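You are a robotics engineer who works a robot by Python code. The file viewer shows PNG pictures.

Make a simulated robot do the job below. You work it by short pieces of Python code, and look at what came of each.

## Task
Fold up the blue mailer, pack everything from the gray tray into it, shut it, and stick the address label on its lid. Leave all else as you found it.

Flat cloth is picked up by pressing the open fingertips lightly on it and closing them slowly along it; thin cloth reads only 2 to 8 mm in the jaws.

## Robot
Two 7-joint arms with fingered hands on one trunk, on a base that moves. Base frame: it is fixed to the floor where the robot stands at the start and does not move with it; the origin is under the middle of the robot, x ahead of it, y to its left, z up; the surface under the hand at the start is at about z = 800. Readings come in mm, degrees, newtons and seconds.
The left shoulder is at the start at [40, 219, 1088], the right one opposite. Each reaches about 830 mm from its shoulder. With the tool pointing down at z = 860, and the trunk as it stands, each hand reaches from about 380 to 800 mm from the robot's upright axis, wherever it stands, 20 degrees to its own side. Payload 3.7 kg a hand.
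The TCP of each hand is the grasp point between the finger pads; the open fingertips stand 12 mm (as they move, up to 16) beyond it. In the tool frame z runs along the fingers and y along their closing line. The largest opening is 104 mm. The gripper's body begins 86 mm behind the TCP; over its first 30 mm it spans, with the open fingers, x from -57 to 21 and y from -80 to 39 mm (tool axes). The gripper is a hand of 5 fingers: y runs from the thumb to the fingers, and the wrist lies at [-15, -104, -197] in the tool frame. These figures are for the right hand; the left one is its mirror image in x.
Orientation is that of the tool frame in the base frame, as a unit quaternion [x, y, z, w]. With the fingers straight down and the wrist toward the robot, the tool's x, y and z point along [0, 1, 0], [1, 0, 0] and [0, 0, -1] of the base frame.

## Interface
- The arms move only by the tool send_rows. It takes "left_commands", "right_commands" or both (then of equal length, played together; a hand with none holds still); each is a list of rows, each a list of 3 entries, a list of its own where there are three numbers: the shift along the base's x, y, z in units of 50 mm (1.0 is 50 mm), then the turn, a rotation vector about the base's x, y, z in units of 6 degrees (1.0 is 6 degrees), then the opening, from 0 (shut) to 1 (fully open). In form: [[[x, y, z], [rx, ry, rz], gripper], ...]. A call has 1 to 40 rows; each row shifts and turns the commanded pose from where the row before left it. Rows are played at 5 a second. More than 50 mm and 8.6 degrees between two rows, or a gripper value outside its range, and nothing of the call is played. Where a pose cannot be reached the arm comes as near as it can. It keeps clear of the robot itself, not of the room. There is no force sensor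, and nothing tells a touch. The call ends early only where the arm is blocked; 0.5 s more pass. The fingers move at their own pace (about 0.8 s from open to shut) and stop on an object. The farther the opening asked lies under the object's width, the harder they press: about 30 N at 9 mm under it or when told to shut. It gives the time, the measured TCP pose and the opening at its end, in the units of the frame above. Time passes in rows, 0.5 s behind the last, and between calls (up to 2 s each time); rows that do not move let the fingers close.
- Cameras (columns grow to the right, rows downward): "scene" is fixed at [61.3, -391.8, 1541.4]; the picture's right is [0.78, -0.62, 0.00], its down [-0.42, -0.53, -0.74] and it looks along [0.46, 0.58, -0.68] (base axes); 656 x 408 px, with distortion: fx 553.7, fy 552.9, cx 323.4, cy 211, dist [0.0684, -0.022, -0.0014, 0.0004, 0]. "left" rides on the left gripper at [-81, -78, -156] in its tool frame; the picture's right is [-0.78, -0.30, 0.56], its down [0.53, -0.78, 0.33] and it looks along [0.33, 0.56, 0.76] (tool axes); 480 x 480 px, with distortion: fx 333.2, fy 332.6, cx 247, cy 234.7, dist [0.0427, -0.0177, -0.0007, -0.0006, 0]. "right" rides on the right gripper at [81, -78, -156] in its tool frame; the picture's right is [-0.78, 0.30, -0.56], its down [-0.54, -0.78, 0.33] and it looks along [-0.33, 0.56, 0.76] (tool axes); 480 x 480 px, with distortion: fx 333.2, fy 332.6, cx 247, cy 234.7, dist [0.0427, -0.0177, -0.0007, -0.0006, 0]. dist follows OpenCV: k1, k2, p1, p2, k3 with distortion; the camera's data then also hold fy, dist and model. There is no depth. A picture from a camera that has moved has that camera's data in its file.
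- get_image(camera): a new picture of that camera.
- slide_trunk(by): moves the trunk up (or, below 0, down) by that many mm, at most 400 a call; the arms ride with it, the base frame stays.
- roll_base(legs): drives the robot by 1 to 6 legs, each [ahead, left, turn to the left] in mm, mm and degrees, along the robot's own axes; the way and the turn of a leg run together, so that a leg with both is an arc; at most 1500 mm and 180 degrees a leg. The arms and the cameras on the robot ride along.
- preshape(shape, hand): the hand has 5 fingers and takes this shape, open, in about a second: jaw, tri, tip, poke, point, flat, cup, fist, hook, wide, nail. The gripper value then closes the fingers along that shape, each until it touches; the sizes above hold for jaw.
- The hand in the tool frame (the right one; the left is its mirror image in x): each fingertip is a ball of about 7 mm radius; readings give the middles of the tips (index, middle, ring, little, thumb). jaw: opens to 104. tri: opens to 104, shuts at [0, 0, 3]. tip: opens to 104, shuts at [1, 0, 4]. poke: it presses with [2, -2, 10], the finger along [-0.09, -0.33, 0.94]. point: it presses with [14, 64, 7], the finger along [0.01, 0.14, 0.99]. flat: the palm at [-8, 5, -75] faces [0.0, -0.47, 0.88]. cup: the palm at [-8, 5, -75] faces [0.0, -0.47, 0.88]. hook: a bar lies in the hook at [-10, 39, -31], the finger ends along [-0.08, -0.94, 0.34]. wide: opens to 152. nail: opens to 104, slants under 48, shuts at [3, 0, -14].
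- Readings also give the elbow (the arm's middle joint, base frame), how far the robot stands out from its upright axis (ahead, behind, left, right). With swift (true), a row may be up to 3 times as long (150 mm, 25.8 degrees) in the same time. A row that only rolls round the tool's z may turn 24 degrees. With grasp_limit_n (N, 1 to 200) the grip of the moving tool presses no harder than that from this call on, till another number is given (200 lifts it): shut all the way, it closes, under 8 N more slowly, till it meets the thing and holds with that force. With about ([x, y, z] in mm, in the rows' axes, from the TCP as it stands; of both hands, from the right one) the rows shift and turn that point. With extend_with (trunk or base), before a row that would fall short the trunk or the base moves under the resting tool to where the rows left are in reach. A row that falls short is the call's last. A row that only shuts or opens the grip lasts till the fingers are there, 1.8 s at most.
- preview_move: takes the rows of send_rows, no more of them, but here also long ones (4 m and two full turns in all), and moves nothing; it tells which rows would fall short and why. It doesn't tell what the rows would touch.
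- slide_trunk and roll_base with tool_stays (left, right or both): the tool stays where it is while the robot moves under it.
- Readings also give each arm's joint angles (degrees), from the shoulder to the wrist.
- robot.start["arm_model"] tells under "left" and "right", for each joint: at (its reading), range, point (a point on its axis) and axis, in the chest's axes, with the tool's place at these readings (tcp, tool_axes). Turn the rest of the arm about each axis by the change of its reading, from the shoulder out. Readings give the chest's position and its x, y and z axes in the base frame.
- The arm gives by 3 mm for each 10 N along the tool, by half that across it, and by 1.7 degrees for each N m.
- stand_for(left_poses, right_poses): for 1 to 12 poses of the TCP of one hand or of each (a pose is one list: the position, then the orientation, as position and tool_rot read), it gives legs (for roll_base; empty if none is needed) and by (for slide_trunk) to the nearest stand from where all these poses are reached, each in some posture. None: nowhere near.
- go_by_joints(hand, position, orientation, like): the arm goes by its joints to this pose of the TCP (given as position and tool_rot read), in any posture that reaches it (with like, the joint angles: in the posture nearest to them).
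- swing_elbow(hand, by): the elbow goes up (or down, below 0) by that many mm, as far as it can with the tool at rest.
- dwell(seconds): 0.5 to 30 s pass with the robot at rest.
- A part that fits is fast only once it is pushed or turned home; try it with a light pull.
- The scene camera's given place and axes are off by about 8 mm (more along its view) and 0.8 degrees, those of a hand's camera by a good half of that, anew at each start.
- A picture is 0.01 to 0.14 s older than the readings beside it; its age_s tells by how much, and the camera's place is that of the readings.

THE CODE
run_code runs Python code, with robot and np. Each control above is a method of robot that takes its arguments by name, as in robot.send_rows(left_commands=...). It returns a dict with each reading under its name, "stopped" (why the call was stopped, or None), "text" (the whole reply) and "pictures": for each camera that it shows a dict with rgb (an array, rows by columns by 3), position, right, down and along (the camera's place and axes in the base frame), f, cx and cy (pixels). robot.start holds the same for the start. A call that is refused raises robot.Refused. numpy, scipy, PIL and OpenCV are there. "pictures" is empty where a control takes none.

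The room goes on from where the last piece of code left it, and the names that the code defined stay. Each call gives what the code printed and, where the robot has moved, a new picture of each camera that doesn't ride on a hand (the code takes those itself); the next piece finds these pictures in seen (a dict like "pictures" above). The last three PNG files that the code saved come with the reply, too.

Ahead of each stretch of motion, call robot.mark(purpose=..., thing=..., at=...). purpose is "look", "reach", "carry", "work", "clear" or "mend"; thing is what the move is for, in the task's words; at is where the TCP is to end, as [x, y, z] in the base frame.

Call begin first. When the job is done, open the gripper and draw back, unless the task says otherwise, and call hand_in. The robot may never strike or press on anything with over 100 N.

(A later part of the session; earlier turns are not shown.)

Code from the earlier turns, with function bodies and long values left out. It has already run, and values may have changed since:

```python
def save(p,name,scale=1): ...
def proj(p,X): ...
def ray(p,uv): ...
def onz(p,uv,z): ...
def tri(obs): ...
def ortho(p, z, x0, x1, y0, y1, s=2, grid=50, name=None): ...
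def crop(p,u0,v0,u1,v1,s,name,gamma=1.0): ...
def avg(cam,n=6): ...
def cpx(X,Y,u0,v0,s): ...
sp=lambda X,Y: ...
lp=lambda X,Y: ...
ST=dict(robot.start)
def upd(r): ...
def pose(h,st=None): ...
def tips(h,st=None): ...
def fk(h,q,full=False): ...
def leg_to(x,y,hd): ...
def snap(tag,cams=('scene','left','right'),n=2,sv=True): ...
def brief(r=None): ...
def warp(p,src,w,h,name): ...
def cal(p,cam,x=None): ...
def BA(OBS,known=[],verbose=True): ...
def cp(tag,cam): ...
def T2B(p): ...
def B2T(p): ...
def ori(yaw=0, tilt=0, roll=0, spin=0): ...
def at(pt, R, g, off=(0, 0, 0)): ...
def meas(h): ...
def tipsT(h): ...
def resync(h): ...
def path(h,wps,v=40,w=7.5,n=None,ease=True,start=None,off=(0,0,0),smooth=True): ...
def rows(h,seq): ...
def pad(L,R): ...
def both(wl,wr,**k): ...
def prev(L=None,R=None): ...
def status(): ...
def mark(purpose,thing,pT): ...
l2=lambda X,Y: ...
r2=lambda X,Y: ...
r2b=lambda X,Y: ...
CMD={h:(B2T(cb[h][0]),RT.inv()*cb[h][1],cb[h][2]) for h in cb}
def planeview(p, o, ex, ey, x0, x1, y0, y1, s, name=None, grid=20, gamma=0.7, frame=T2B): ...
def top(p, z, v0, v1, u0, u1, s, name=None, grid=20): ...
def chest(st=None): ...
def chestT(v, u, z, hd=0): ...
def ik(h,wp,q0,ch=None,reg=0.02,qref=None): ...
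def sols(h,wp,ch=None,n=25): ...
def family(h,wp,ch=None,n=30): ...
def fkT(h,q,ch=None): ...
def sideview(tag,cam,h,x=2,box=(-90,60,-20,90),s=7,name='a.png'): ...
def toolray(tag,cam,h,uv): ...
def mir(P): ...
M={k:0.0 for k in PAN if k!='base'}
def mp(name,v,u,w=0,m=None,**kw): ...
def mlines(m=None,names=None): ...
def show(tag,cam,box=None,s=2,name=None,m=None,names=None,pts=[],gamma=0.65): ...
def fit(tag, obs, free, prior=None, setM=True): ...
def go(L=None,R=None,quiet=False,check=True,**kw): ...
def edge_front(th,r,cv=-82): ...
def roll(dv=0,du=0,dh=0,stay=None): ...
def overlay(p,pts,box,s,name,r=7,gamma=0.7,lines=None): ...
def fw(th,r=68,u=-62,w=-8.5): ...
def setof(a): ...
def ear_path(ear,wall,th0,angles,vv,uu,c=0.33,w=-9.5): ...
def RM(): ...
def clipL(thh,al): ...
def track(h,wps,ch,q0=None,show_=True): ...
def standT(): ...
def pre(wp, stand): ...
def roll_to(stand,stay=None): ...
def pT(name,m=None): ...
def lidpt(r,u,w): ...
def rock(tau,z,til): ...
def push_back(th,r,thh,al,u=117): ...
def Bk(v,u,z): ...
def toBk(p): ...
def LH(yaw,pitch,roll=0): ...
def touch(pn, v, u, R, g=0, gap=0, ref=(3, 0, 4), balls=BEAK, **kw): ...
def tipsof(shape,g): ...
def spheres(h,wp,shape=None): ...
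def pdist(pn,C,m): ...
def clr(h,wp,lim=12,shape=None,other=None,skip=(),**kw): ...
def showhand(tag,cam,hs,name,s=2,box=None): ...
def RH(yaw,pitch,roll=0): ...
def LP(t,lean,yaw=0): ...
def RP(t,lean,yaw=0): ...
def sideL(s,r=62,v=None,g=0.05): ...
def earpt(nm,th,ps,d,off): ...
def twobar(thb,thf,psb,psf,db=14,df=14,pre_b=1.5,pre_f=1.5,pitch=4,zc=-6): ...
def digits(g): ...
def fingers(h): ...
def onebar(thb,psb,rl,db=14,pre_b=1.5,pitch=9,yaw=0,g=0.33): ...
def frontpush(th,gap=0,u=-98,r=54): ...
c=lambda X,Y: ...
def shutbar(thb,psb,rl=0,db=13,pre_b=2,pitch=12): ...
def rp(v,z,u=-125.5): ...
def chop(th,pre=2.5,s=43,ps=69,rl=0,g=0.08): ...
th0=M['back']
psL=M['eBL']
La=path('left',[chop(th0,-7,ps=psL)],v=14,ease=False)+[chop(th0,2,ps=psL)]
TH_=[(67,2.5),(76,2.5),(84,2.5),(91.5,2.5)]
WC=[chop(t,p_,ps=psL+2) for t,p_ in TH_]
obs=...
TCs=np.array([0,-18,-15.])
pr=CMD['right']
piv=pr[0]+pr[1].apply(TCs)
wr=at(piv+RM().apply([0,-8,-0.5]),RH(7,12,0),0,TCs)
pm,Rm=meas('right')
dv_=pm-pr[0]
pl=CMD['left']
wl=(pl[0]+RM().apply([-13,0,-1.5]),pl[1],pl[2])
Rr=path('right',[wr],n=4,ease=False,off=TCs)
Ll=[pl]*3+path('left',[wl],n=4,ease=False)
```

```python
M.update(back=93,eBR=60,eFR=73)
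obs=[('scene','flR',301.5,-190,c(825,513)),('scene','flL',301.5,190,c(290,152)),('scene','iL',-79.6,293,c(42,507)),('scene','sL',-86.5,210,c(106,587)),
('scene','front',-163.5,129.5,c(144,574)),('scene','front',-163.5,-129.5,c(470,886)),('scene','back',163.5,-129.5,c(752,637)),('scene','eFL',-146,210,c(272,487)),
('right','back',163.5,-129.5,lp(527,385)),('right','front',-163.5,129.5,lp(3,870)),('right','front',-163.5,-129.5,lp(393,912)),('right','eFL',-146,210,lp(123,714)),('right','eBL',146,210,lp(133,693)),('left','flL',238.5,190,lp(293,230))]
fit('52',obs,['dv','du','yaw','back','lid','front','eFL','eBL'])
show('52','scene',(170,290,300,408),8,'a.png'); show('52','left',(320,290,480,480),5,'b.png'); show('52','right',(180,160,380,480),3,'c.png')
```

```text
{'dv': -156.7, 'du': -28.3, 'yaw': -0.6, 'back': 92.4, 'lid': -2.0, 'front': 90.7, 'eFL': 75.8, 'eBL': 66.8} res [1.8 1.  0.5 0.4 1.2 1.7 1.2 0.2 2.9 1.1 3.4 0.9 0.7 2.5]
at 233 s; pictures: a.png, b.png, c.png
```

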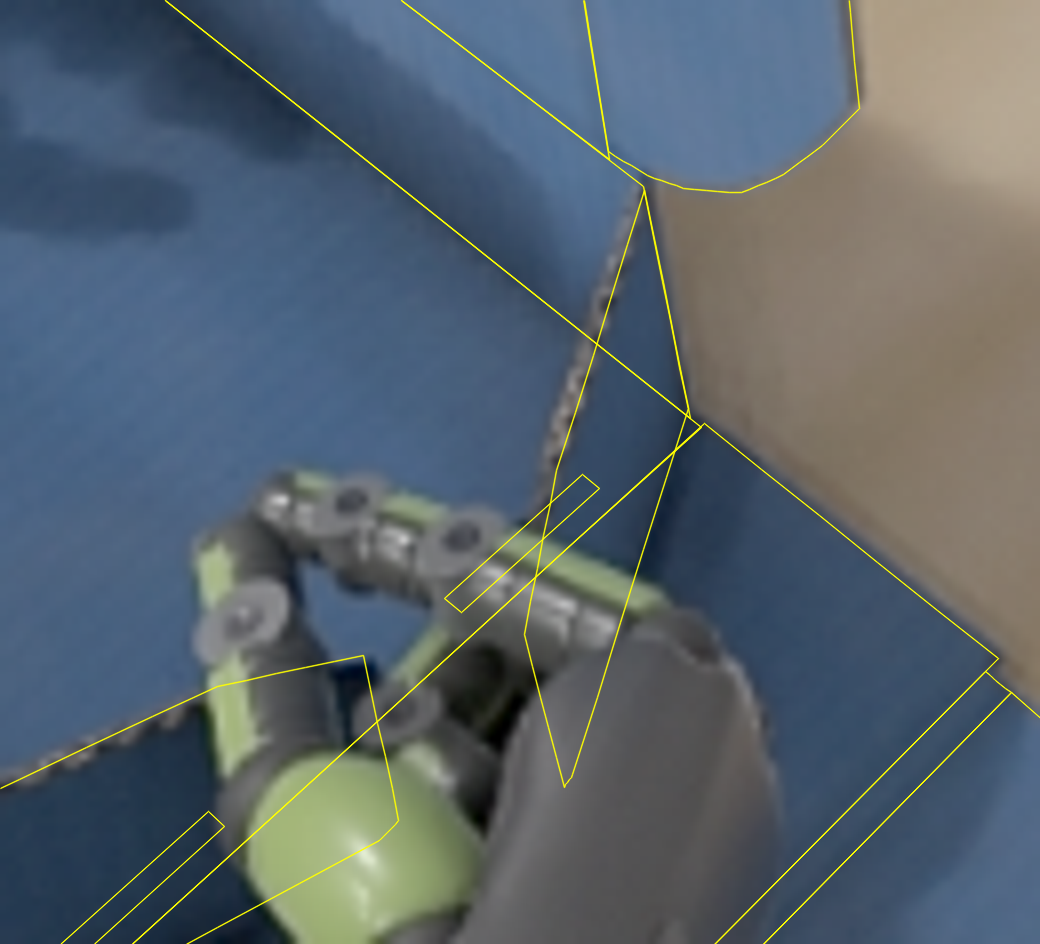

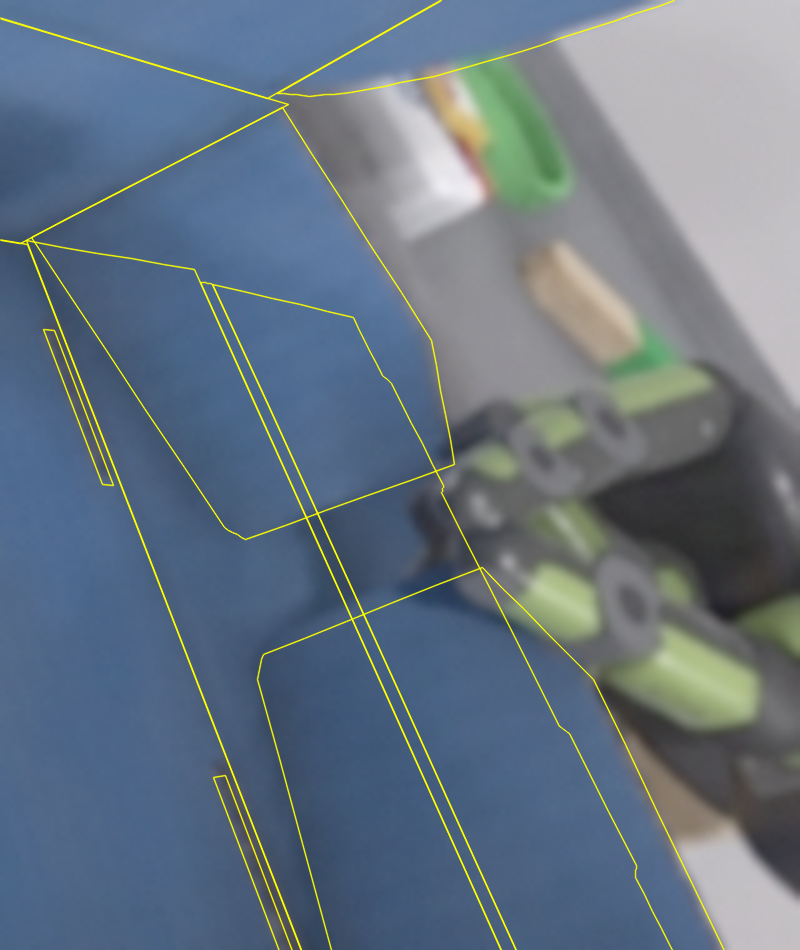

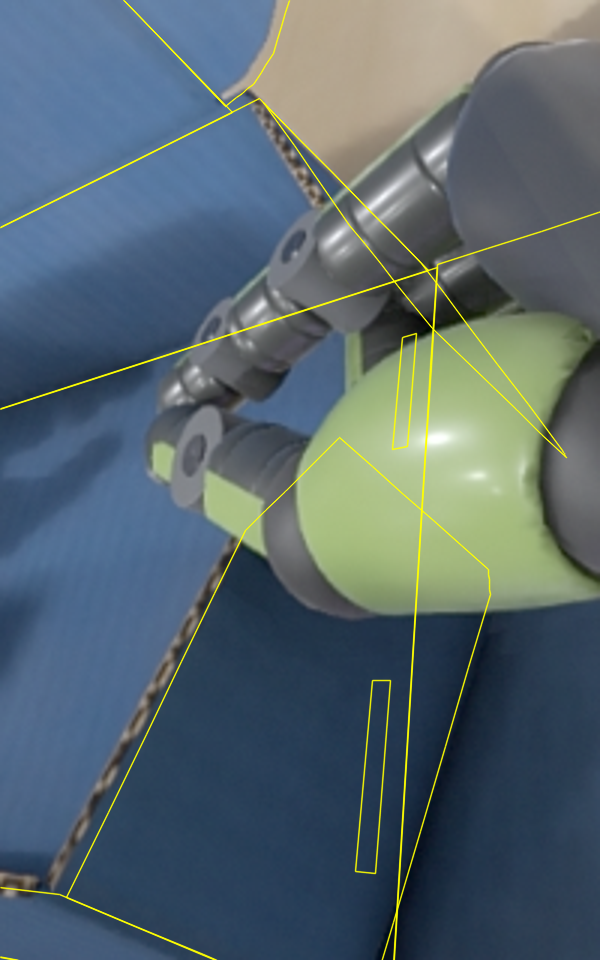

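```python
M.update(eBR=61)
pr=CMD['right']
w1=(pr[0]+RM().apply([-7,-6,9]),pr[1],0); w2=at(pr[0]+RM().apply([-12,-2,26]),RH(0,12,0),0)
mark('mend','right ears of the mailer',w2[0])
go(None,path('right',[w1,w2],n=4,ease=False))
M.update(front=80,eFR=80,eBR=70)
snap('53'); show('53','scene',(100,230,330,408),5,'a.png'); show('53','left',(280,240,480,480),4,'b.png'); show('53','right',None,2,'c.png')
```

```text
t 234.1 stopped None base [-353.3, 118.8, 11.7] chest z 1090.8
left T [-123.3   80.4  118.7] dev [-0.3  0.   4.6] rot [ 0.4 -0.1 -0.2] w 8.9 q [63, 51, -80, 100, 15, -3, 139]
    idx [-111.7   76.6  124.2] mid [-112.5   80.4  106.8] thumb [-135.2   76.7  117.9] tool [-6.4, 11.2, 3.5] [0.2, -12.2, 2.7]
right T [-174.3 -163.1   93.5] dev [-1.2  2.8 -2. ] rot [-0.  -0.1  0.1] w 0.0 q [14, 31, 1, 97, 95, -57, 25]
    idx [-171.2 -158.9   95.4] mid [-177.1 -222.4   97.3] thumb [-179.9 -161.4   93.1] tool [2.7, 3.1, 3.8] [0.0, -5.6, 1.7]
at 234 s; pictures: scene, a.png, b.png, c.png
```

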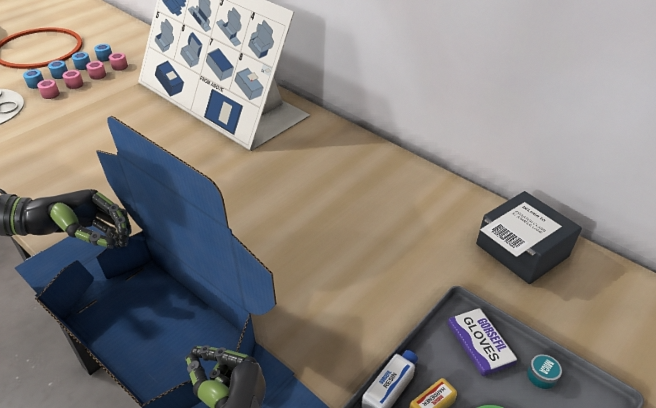

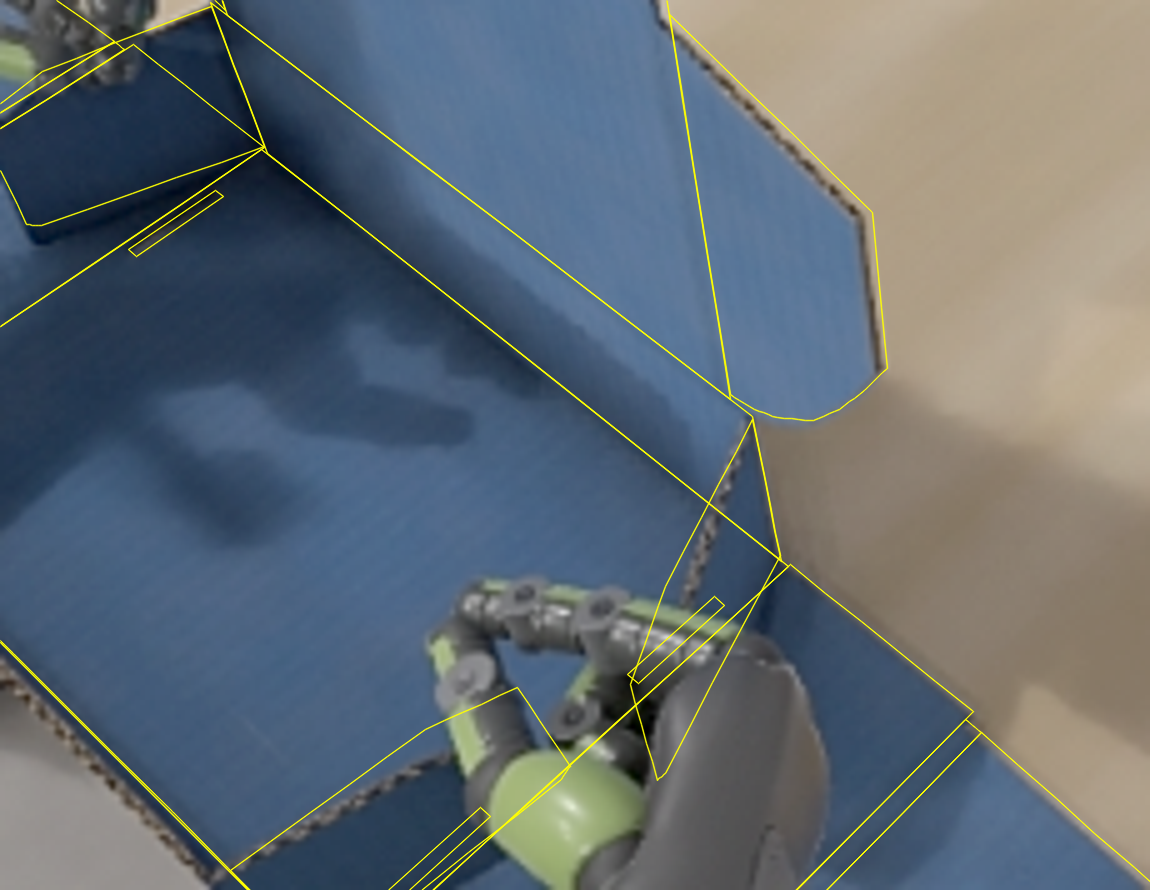

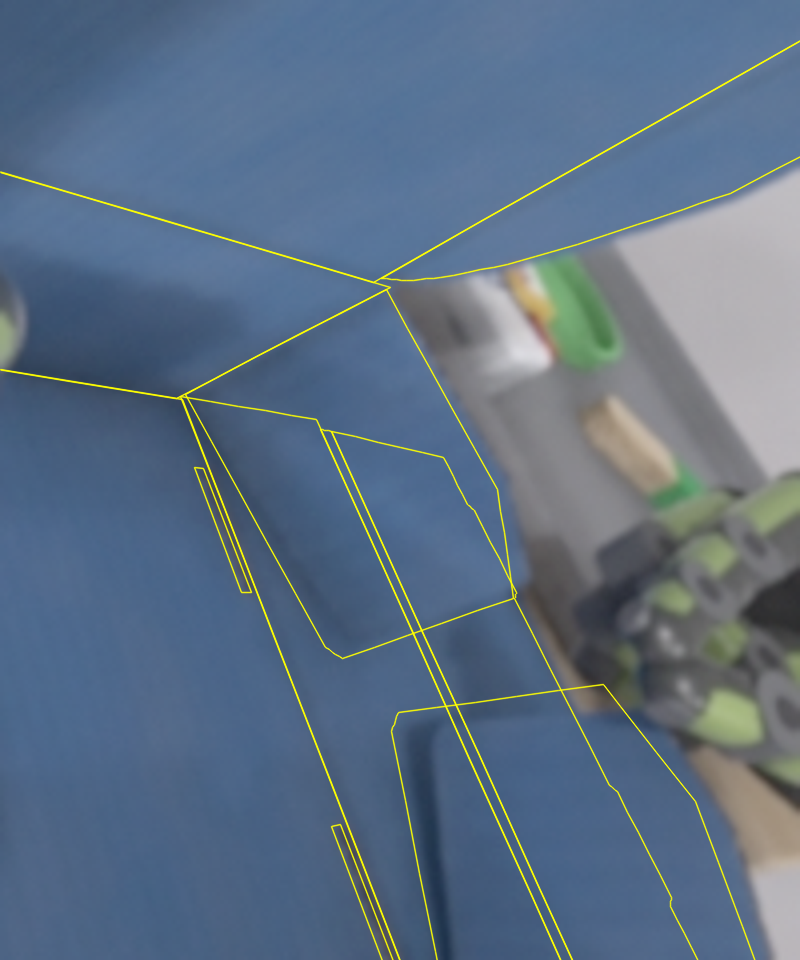

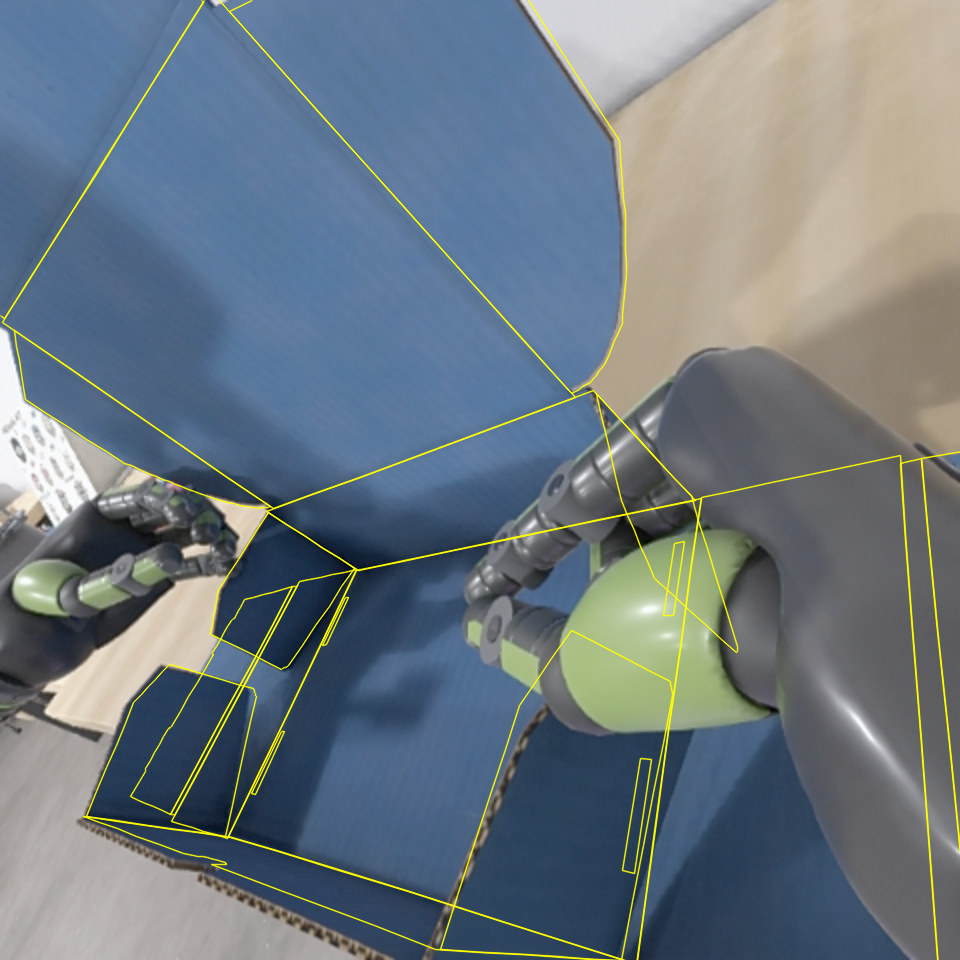

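```python
c5=lambda X,Y:cpx(X,Y,100,230,5); c4=lambda X,Y:cpx(X,Y,280,240,4)
fit('53',[('right','front',-163.5,129.5,lp(78,821)),('scene','front',-163.5,-129.5,c5(212,886)),('left','eFR',-92,-210,c4(443,722)),('right','eFR',-158.3,-185.5,lp(516,760)),('left','eBR',146,-210,c4(530,580))],['front','eFR','eBR'])
CURL=np.array([[-8,-3,-61],[-25,-4,-66],[-37,-5,-70]],float)
resync('right'); RB=RH(0,12,0)
W=[at(Bk(-8,-150,94),RB,0),at(Bk(12,-149,92),RB,0),at(Bk(13,-104,91),RB,0)]
Ra=path('right',W[:2],v=16,ease=False)+path('right',W[2:],v=16,start=W[1])
for a in Ra: print(np.round(toBk(a[0])),clr('right',a,lim=8))
TC0=np.array([0,-16.5,-10.]); IC0=np.array([2.5,12,-10.])
def thumbbar(thf,psf,df,pre,yaw=0,rl=0): return at(earpt('eFR',thf,psf,df,8.8-pre),RH(yaw,12,rl),0,TC0)
w3=thumbbar(M['front'],M['eFR'],22,-7); print(np.round(toBk(w3[0])),clr('right',w3,eBR=80))
```

```text
{'front': 73.2, 'eFR': 71.2, 'eBR': 60.7} res [7.9 3.  3.4 7.2 1.9]
[ -11. -148.   94.] eFR:th5 7
[  -2. -150.   94.] 
[  12. -149.   92.] 
[  12. -144.   92.] 
[  12. -132.   92.] eBR:ring2 5
[  13. -121.   91.] eBR:ring2 -6
[  13. -109.   91.] eBR:lit2 -9
[  13. -104.   91.] eBR:lit2 -5
[ -32. -142.   98.] eFR:th5 7
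at 234 s; pictures: none, as the robot has not moved
```

```python
M['front']=75
w3=thumbbar(75,M['eFR'],22,-7)
Rb=path('right',[at(Bk(2,-132,99),RB,0),w3],v=18,start=Ra[-1])
for a in Rb: print(np.round(toBk(a[0])),clr('right',a,lim=8,eBR=80))
mark('work','back-right ear of the mailer',Ra[-1][0])
go(None,Ra+Rb)
M.update(eBR=80)
snap('54'); show('54','scene',(100,230,330,408),5,'a.png'); show('54','left',(280,240,480,480),4,'b.png'); show('54','right',None,2,'c.png')
```

```text
[  12. -111.   93.] eBR:ring2 4
[   8. -123.   97.] 
[   2. -132.   99.] 
[  -9. -138.   99.] 
[ -21. -141.   98.] 
[ -29. -142.   97.] eFR:th5 7
t 237.3 stopped None base [-353.3, 118.7, 11.7] chest z 1090.7
left T [-123.9   80.2  118.5] dev [-0.8 -0.1  4.4] rot [ 0.5 -0.2 -0.3] w 8.9 q [63, 51, -80, 100, 15, -3, 139]
    idx [-112.3   76.4  124. ] mid [-113.1   80.2  106.7] thumb [-135.8   76.6  117.7] tool [-6.4, 11.2, 3.5] [0.2, -12.2, 2.7]
right T [-187.9 -169.6   97.3] dev [-0.8  0.   0.1] rot [-0.  -0.1 -0.3] w 0.0 q [12, 32, 3, 100, 95, -57, 26]
    idx [-184.7 -165.4   99.2] mid [-191.1 -228.9  101.1] thumb [-193.5 -167.9   96.9] tool [2.7, 3.1, 3.8] [0.0, -5.6, 1.7]
at 237 s; pictures: scene, a.png, b.png, c.png
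```

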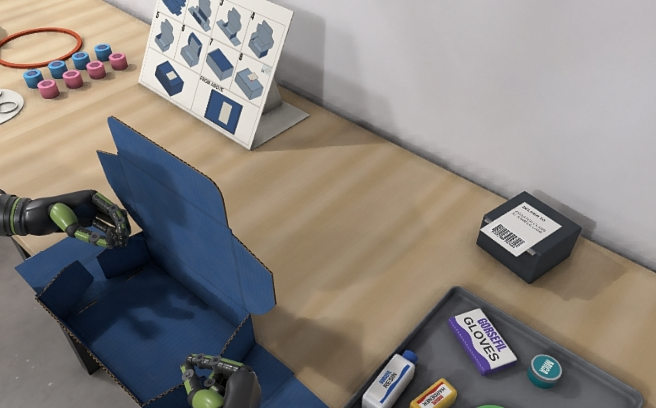

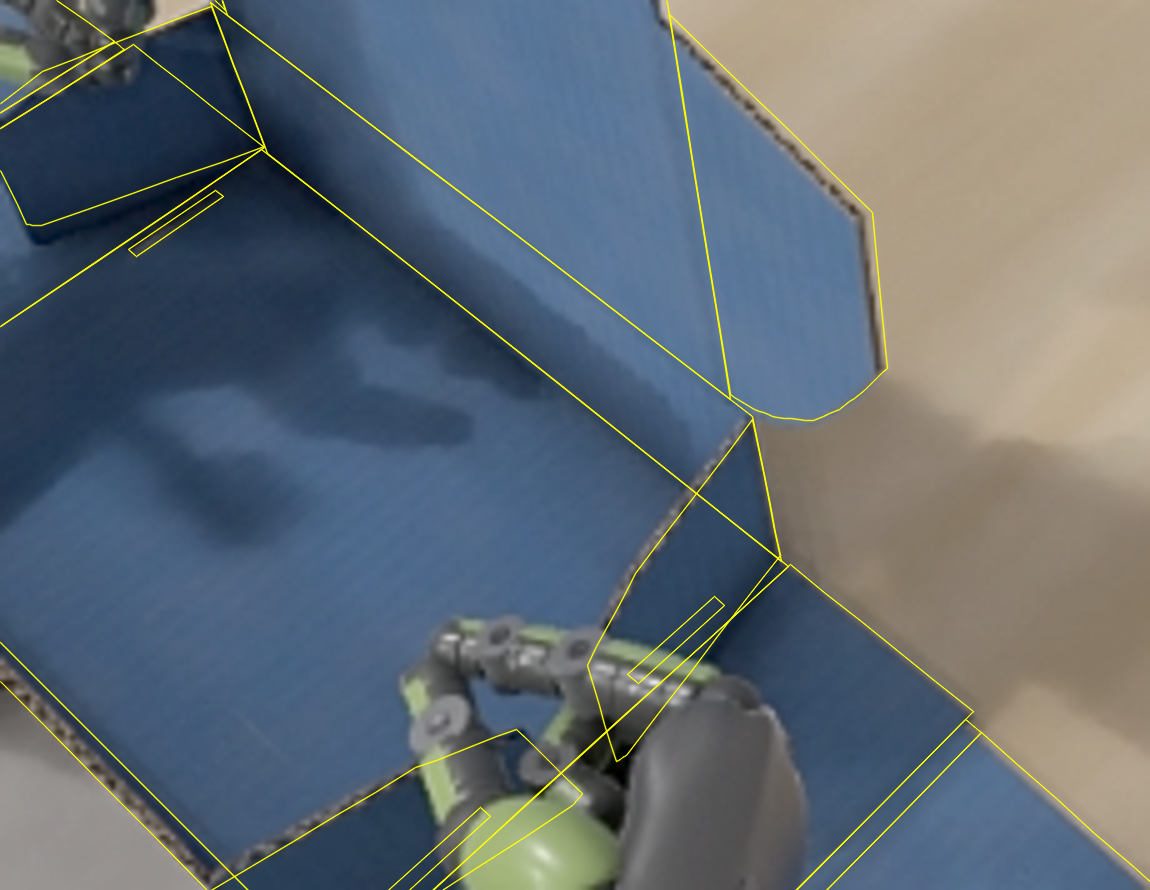

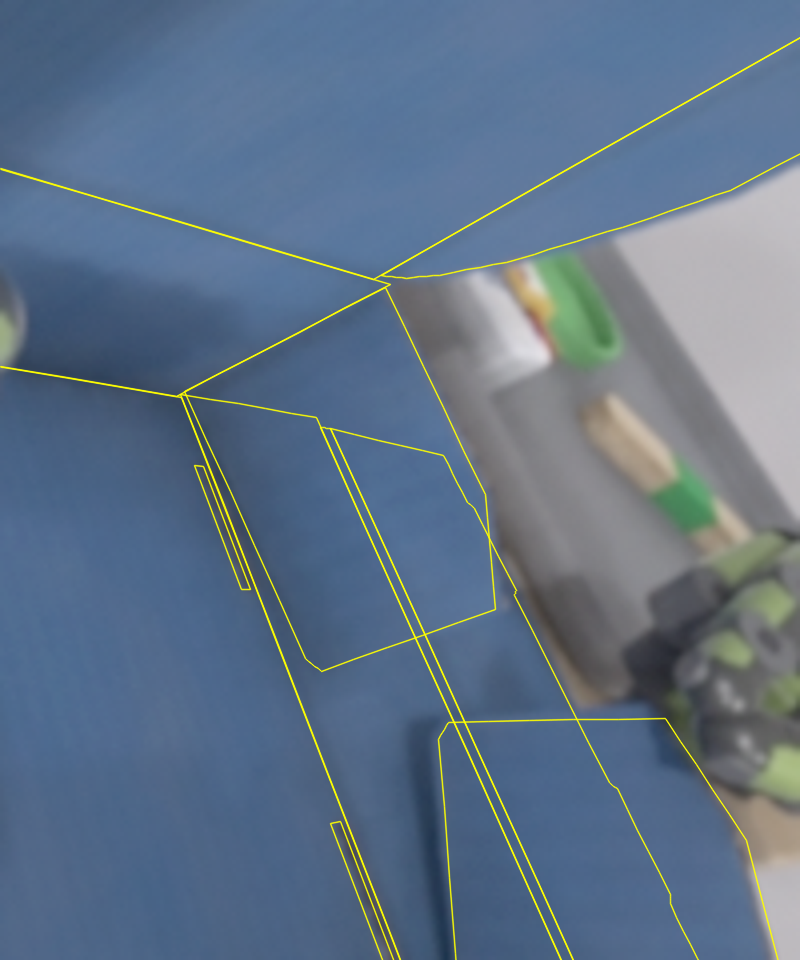

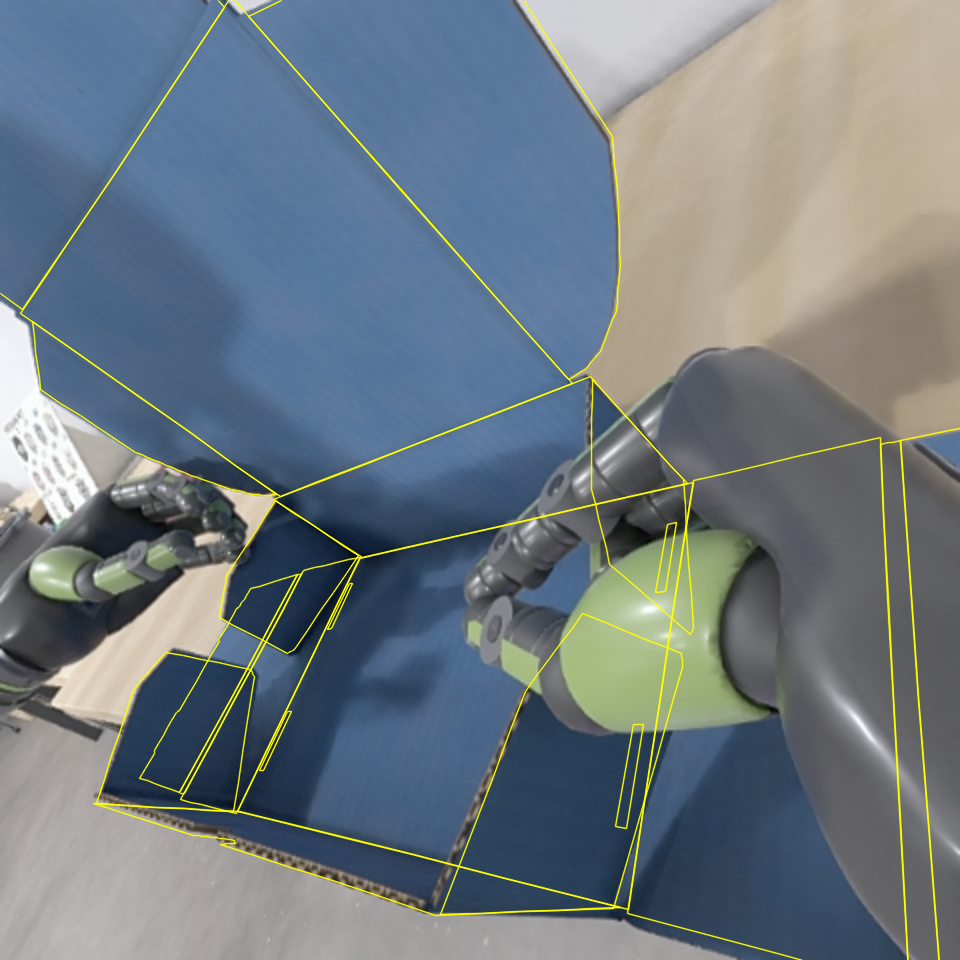

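```python
M.update(front=76.5,eFR=72)
W=[thumbbar(76.5,72,22,2.5),thumbbar(84,77,19,3,rl=1.5),thumbbar(91.5,81,15.5,4,rl=3)]
for w in W: print(np.round(toBk(w[0]),1),'thumb',np.round(toBk(w[0]+w[1].apply(TC0)),1),'idx',np.round(toBk(w[0]+w[1].apply(IC0)),1))
print(np.round(toBk(earpt('eBR',92.4,80,15,8)),1), clr('right',W[-1],front=92,eFR=81))
Ra=path('right',W[:1],n=2,ease=False)+path('right',W[1:],v=6,start=W[0])
mark('work','right ears of the mailer',W[-1][0])
go(None,Ra)
M.update(front=92,eFR=81)
snap('55'); show('55','scene',(100,230,330,408),5,'a.png'); show('55','left',(280,240,480,480),4,'b.png'); show('55','right',None,2,'c.png')
```

```text
[ -27.9 -139.4   87. ] thumb [ -44.4 -149.2   89. ] idx [ -15.9 -148.7   91.5]
[ -12.7 -134.7   79. ] thumb [ -29.2 -144.4   81.5] idx [  -0.6 -144.    83.3]
[   0.8 -130.7   68. ] thumb [ -15.7 -140.3   70.9] idx [  12.9 -140.1   71.9]
[  12.8 -141.8   72.4] eFR:th5 -3, eBR:idx5 -1
t 239.8 stopped None base [-353.3, 118.7, 11.7] chest z 1090.8
left T [-123.5   80.1  118.8] dev [-0.4 -0.2  4.7] rot [ 0.5 -0.3 -0.3] w 8.9 q [63, 51, -80, 100, 15, -2, 139]
    idx [-111.9   76.3  124.4] mid [-112.7   80.1  107. ] thumb [-135.4   76.5  118. ] tool [-6.4, 11.2, 3.5] [0.2, -12.2, 2.7]
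right T [-158.9 -159.5   67.6] dev [-1.5 -0.5 -0.4] rot [0.  0.1 0.2] w 0.0 q [16, 29, -1, 92, 94, -57, 24]
    idx [-155.7 -155.2   69.3] mid [-162.  -218.7   71.5] thumb [-164.5 -157.7   67.5] tool [2.7, 3.1, 3.8] [0.0, -5.6, 1.7]
at 240 s; pictures: scene, a.png, b.png, c.png
```

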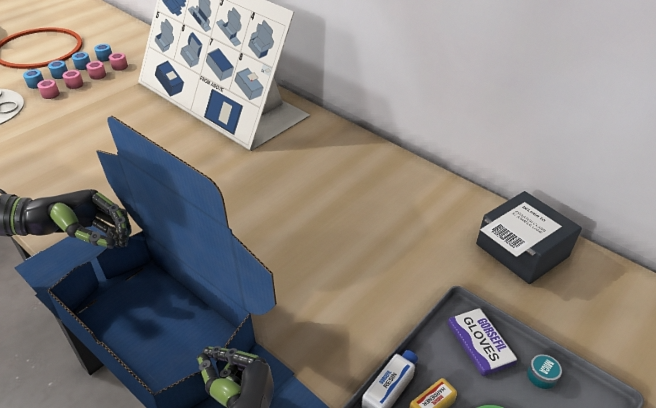

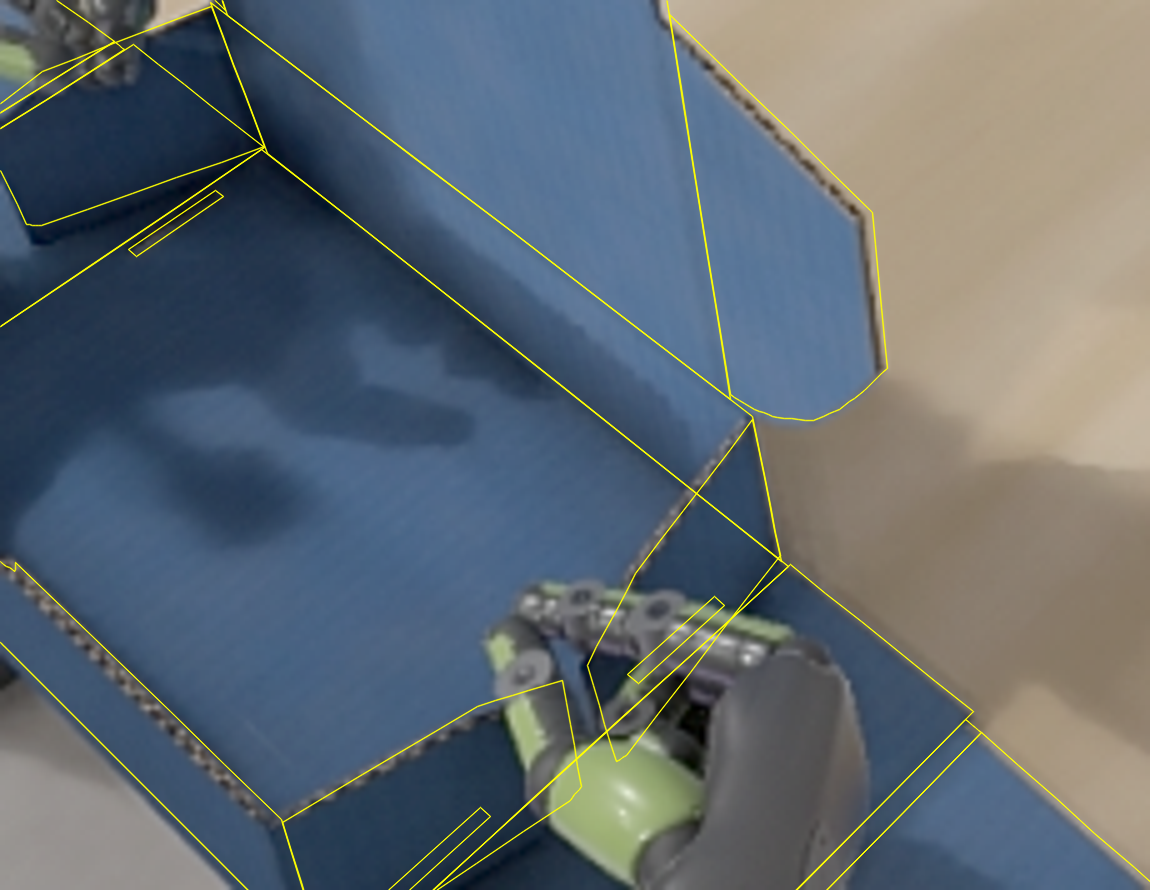

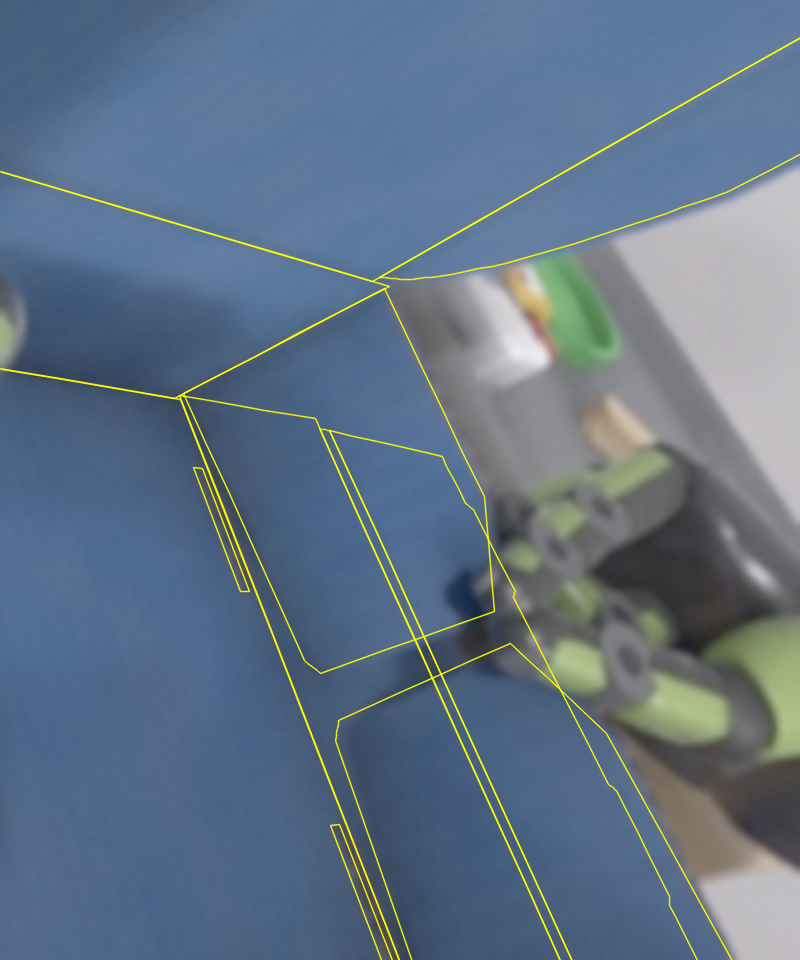

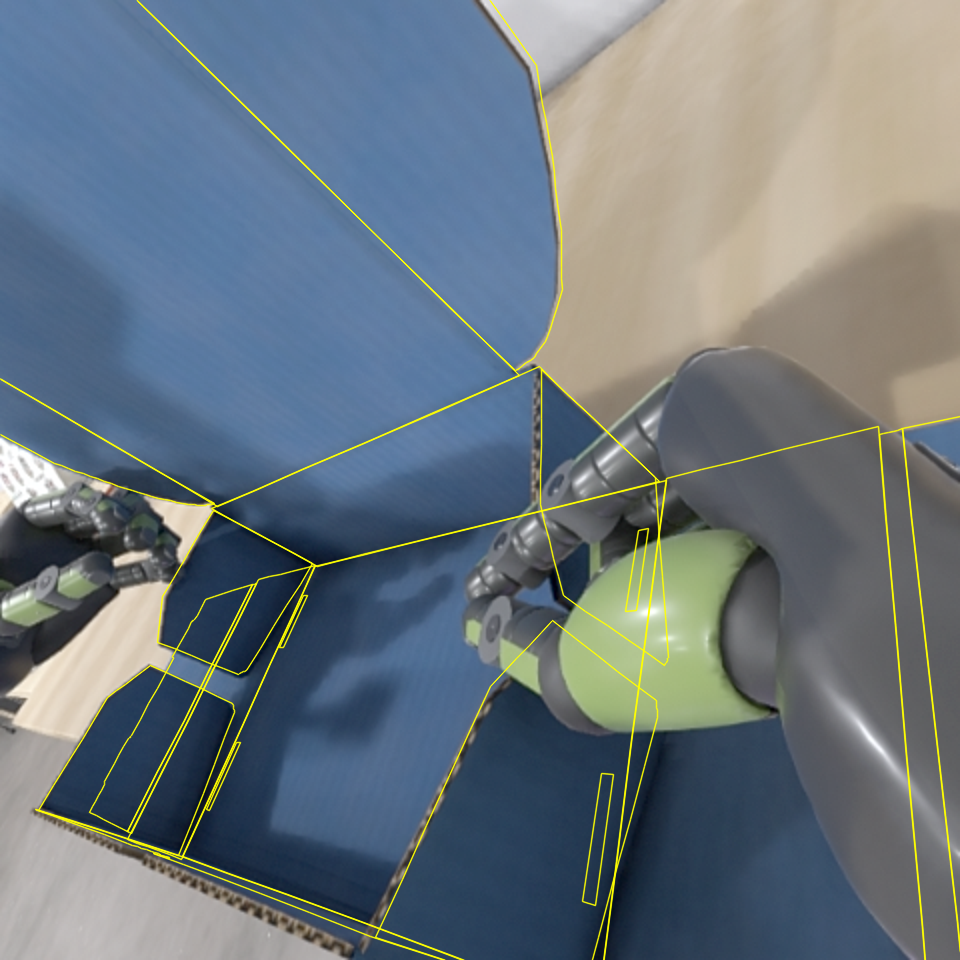

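```python
pr=CMD['right']; wr=(pr[0]+RM().apply([2,0,-5.5]),pr[1],0)
go(None,path('right',[wr],n=2,ease=False))
if meas('right')[0][2]-CMD['right'][0][2]>0.8:
    pl=CMD['left']; wl=(pl[0]+RM().apply([0,6,16]),pl[1],pl[2])
    mark('clear','back-left ear of the mailer',wl[0]); go(path('left',[wl],n=3,ease=False))
snap('56'); show('56','scene',(0,100,400,408),3,'a.png'); show('56','left',(280,240,480,480),4,'b.png'); show('56','right',None,2,'c.png')
```

```text
t 240.6 stopped None base [-353.3, 118.7, 11.7] chest z 1091.2
left T [-123.8   81.7  120.1] dev [-0.8  1.4  6. ] rot [ 0.4 -0.3 -0.2] w 8.9 q [63, 51, -80, 100, 15, -2, 139]
    idx [-112.3   78.   125.7] mid [-113.    81.7  108.3] thumb [-135.8   78.1  119.2] tool [-6.4, 11.2, 3.5] [0.2, -12.2, 2.7]
right T [-156.  -160.8   68.3] dev [-0.6 -1.8  5.8] rot [ 0.   0.1 -0. ] w 0.0 q [17, 29, -2, 91, 94, -57, 24]
    idx [-152.8 -156.6   70. ] mid [-159.4 -220.    72.2] thumb [-161.  -158.2   69.2] tool [2.7, 3.1, 3.8] [1.1, -5.0, 2.3]
t 241.7 stopped None base [-353.3, 118.7, 11.7] chest z 1089.9
left T [-122.7   87.1  131.7] dev [0.3 0.8 1.6] rot [ 0.1  0.4 -0.3] w 9.0 q [66, 52, -83, 100, 17, -2, 140]
    idx [-111.1   83.4  137.1] mid [-112.    87.   119.7] thumb [-134.6   83.5  131. ] tool [-6.4, 11.2, 3.5] [0.2, -12.2, 2.7]
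right T [-155.6 -160.8   68.3] dev [-0.2 -1.8  5.8] rot [ 0.   0.1 -0. ] w 0.0 q [17, 29, -2, 91, 94, -57, 24]
    idx [-152.3 -156.6   70. ] mid [-159.  -220.    72.2] thumb [-160.5 -158.2   69.2] tool [2.7, 3.1, 3.8] [1.1, -5.0, 2.3]
at 242 s; pictures: scene, a.png, b.png, c.png
```

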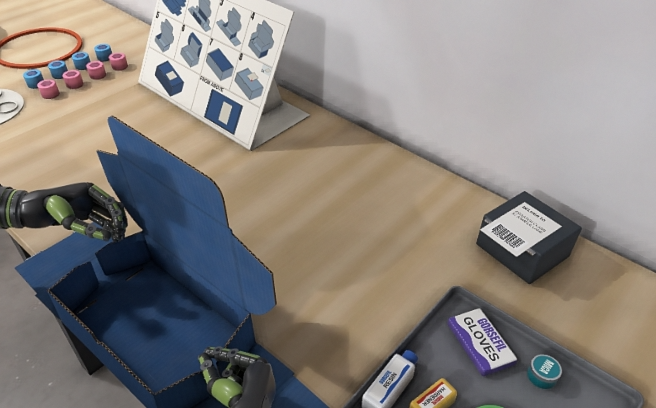

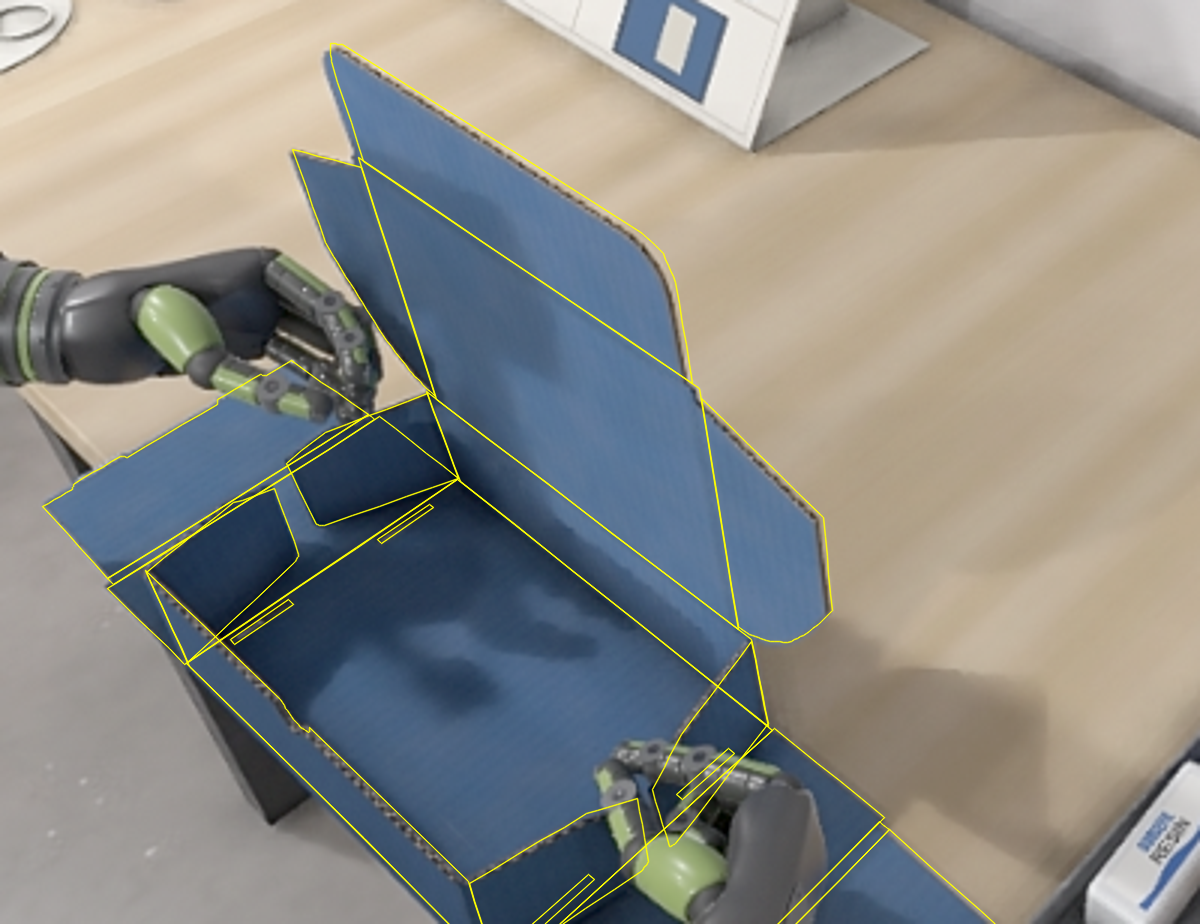

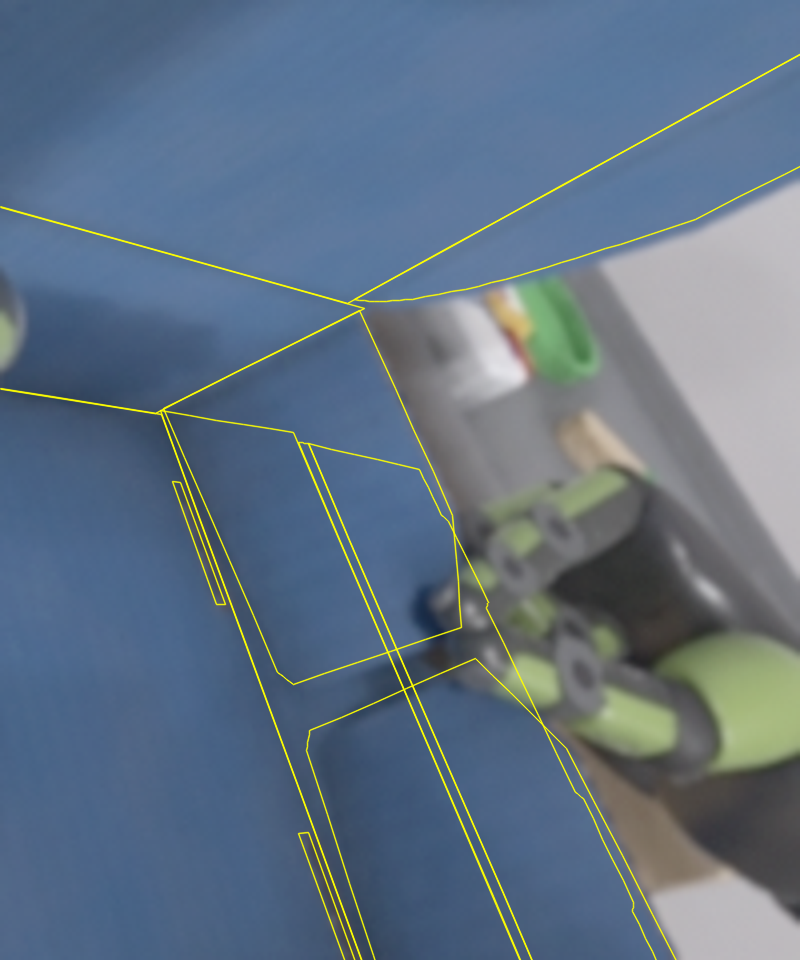

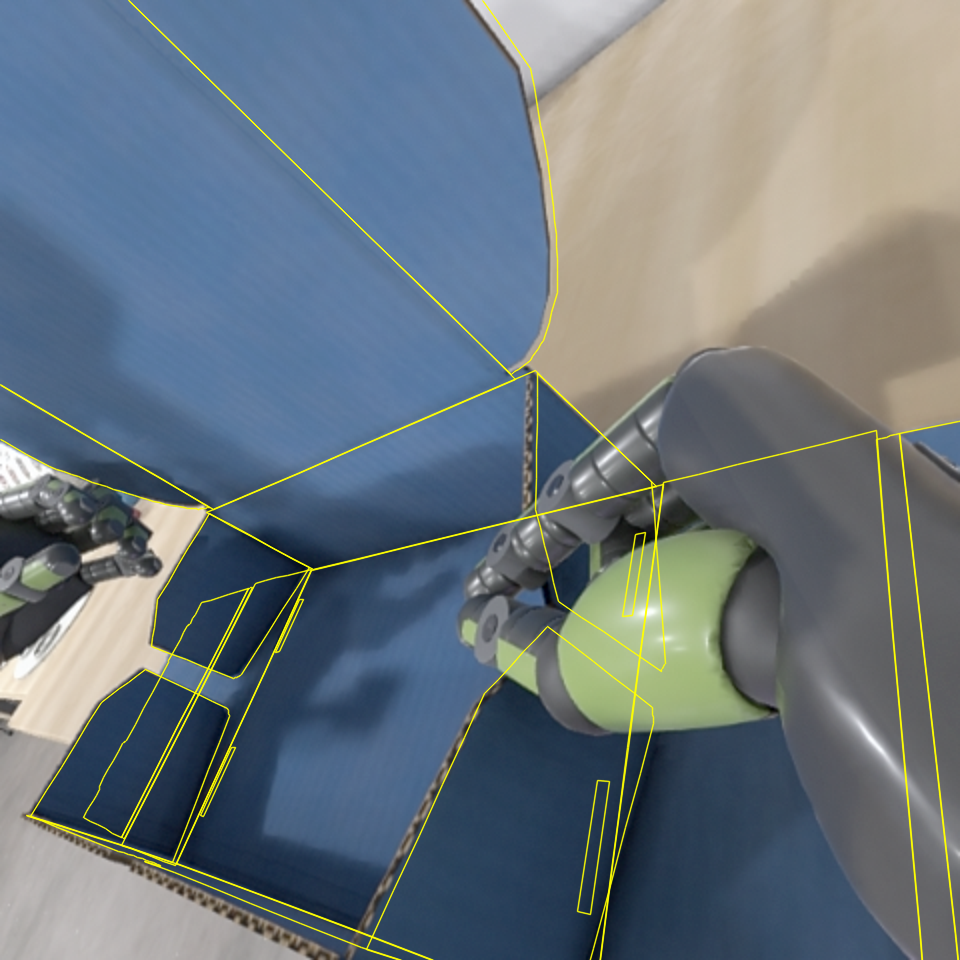

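```python
M.update(front=90.7)
def spread(ps,s=62,z=52,pitch=30,extra=0):
    v=84-s*np.sin(np.radians(ps))-1; u=129.5+s*np.cos(np.radians(ps))
    k=np.clip((ps-90)/70,0,1); g=np.clip((v-8.5*k-7.5)/52,0.42,1)+extra
    return at(Bk(1,u+10*(1-k)+4,z),LH(0,pitch,0),min(g,1))
WN=[at(Bk(50,146,162),LH(6,12,0),0.08),at(Bk(80,150,166),LH(4,12,0),0.08)]
WG=[at(Bk(35,178,125),LH(2,20,0),0.25),at(Bk(3,186,66),LH(0,29,0),0.42),at(Bk(1,170,52),LH(0,30,0),0.42)]
La=path('left',WN,v=24)+path('left',WG,v=30,start=WN[-1])
for a in La: print(np.round(toBk(a[0])),round(a[2],2),clr('left',a))
PSS=[90,115,135,152,165]; WSp=[spread(p_) for p_ in PSS]
for p_,a in zip(PSS,WSp): print(p_,np.round(toBk(a[0])),round(a[2],2),clr('left',a,eFL=p_,eBL=p_))
r=prev(La+path('left',WSp,v=14,start=La[-1]))
```

```text
[ 33. 123. 139.] 0.08 
[ 40. 138. 154.] 0.08 flL:idx2 9
[ 51. 146. 162.] 0.08 flL:idx2 -0
[ 69. 149. 166.] 0.08 flL:idx6 -7
[ 80. 150. 166.] 0.08 flL:mid6 1
[ 71. 157. 160.] 0.11 flL:mid6 -6
[ 54. 168. 146.] 0.17 flL:idx4 -4
[ 37. 177. 127.] 0.24 
[ 21. 182. 104.] 0.31 
[  7. 185.  78.] 0.38 
[  2. 182.  60.] 0.42 
[  1. 170.  52.] 0.42 eBL:idx6 3
90 [  1. 144.  52.] 0.42 eFL:th6 4, eBL:idx6 -0
115 [  1. 114.  52.] 0.42 eFL:th6 -1, eBL:idx6 -5
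135 [ 1. 93. 52.] 0.5 eFL:th6 1, eBL:idx6 -3
152 [ 1. 80. 52.] 0.75 eFL:th6 2, eBL:idx6 -2
165 [ 1. 74. 52.] 0.98 eFL:th6 3, eBL:idx6 -0
every row is in reach
left fingertips at the last pose, as now bent (base frame): [[174.0, 247.0, 856.0], [171.0, 255.0, 841.0], [170.0, 266.0, 829.0], [167.0, 286.0, 819.0], [150.0, 246.0, 851.0]]
at 242 s; pictures: scene
```

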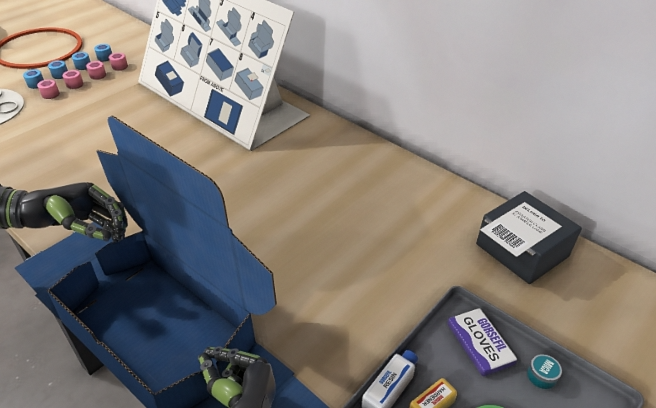

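```python
WN[1]=at(Bk(76,150,166),LH(4,12,0),0.08)
La=path('left',WN,v=24); Lb=path('left',WG,v=30,start=WN[-1])
WSp[-1]=(WSp[-1][0],WSp[-1][1],0.96)
mark('work','lid flap of the mailer',WN[-1][0])
if go(La,quiet=True):
    mark('work','left ears of the mailer',WSp[-1][0])
    go(Lb+path('left',WSp,v=14,start=Lb[-1]))
M.update(eFL=160,eBL=163,lid=-6,flL=-5)
snap('57'); show('57','scene',(0,100,400,408),3,'a.png'); show('57','left',None,2,'b.png'); show('57','right',None,2,'c.png')
```

```text
t 246.8 stopped None base [-353.3, 118.7, 11.7] chest z 1091.8
left T [-155.2   46.1   53.1] dev [-0.3  0.8  1.1] rot [-0.   0.1 -0.3] w 103.0 q [80, 46, -105, 102, 8, -10, 144]
    idx [-92.9  40.6  57.9] mid [-97.3  47.2  40.9] thumb [-221.5   48.4   55. ] tool [-6.4, 62.4, 1.4] [-1.0, -66.3, -1.9]
right T [-155.9 -159.8   66. ] dev [-0.5 -0.8  3.5] rot [0.1 0.1 0.1] w 0.0 q [16, 29, -2, 91, 94, -57, 23]
    idx [-152.7 -155.6   67.7] mid [-159.1 -219.1   69.9] thumb [-160.8 -157.2   66.9] tool [2.7, 3.1, 3.8] [1.1, -5.0, 2.3]
at 247 s; pictures: scene, a.png, b.png, c.png
```

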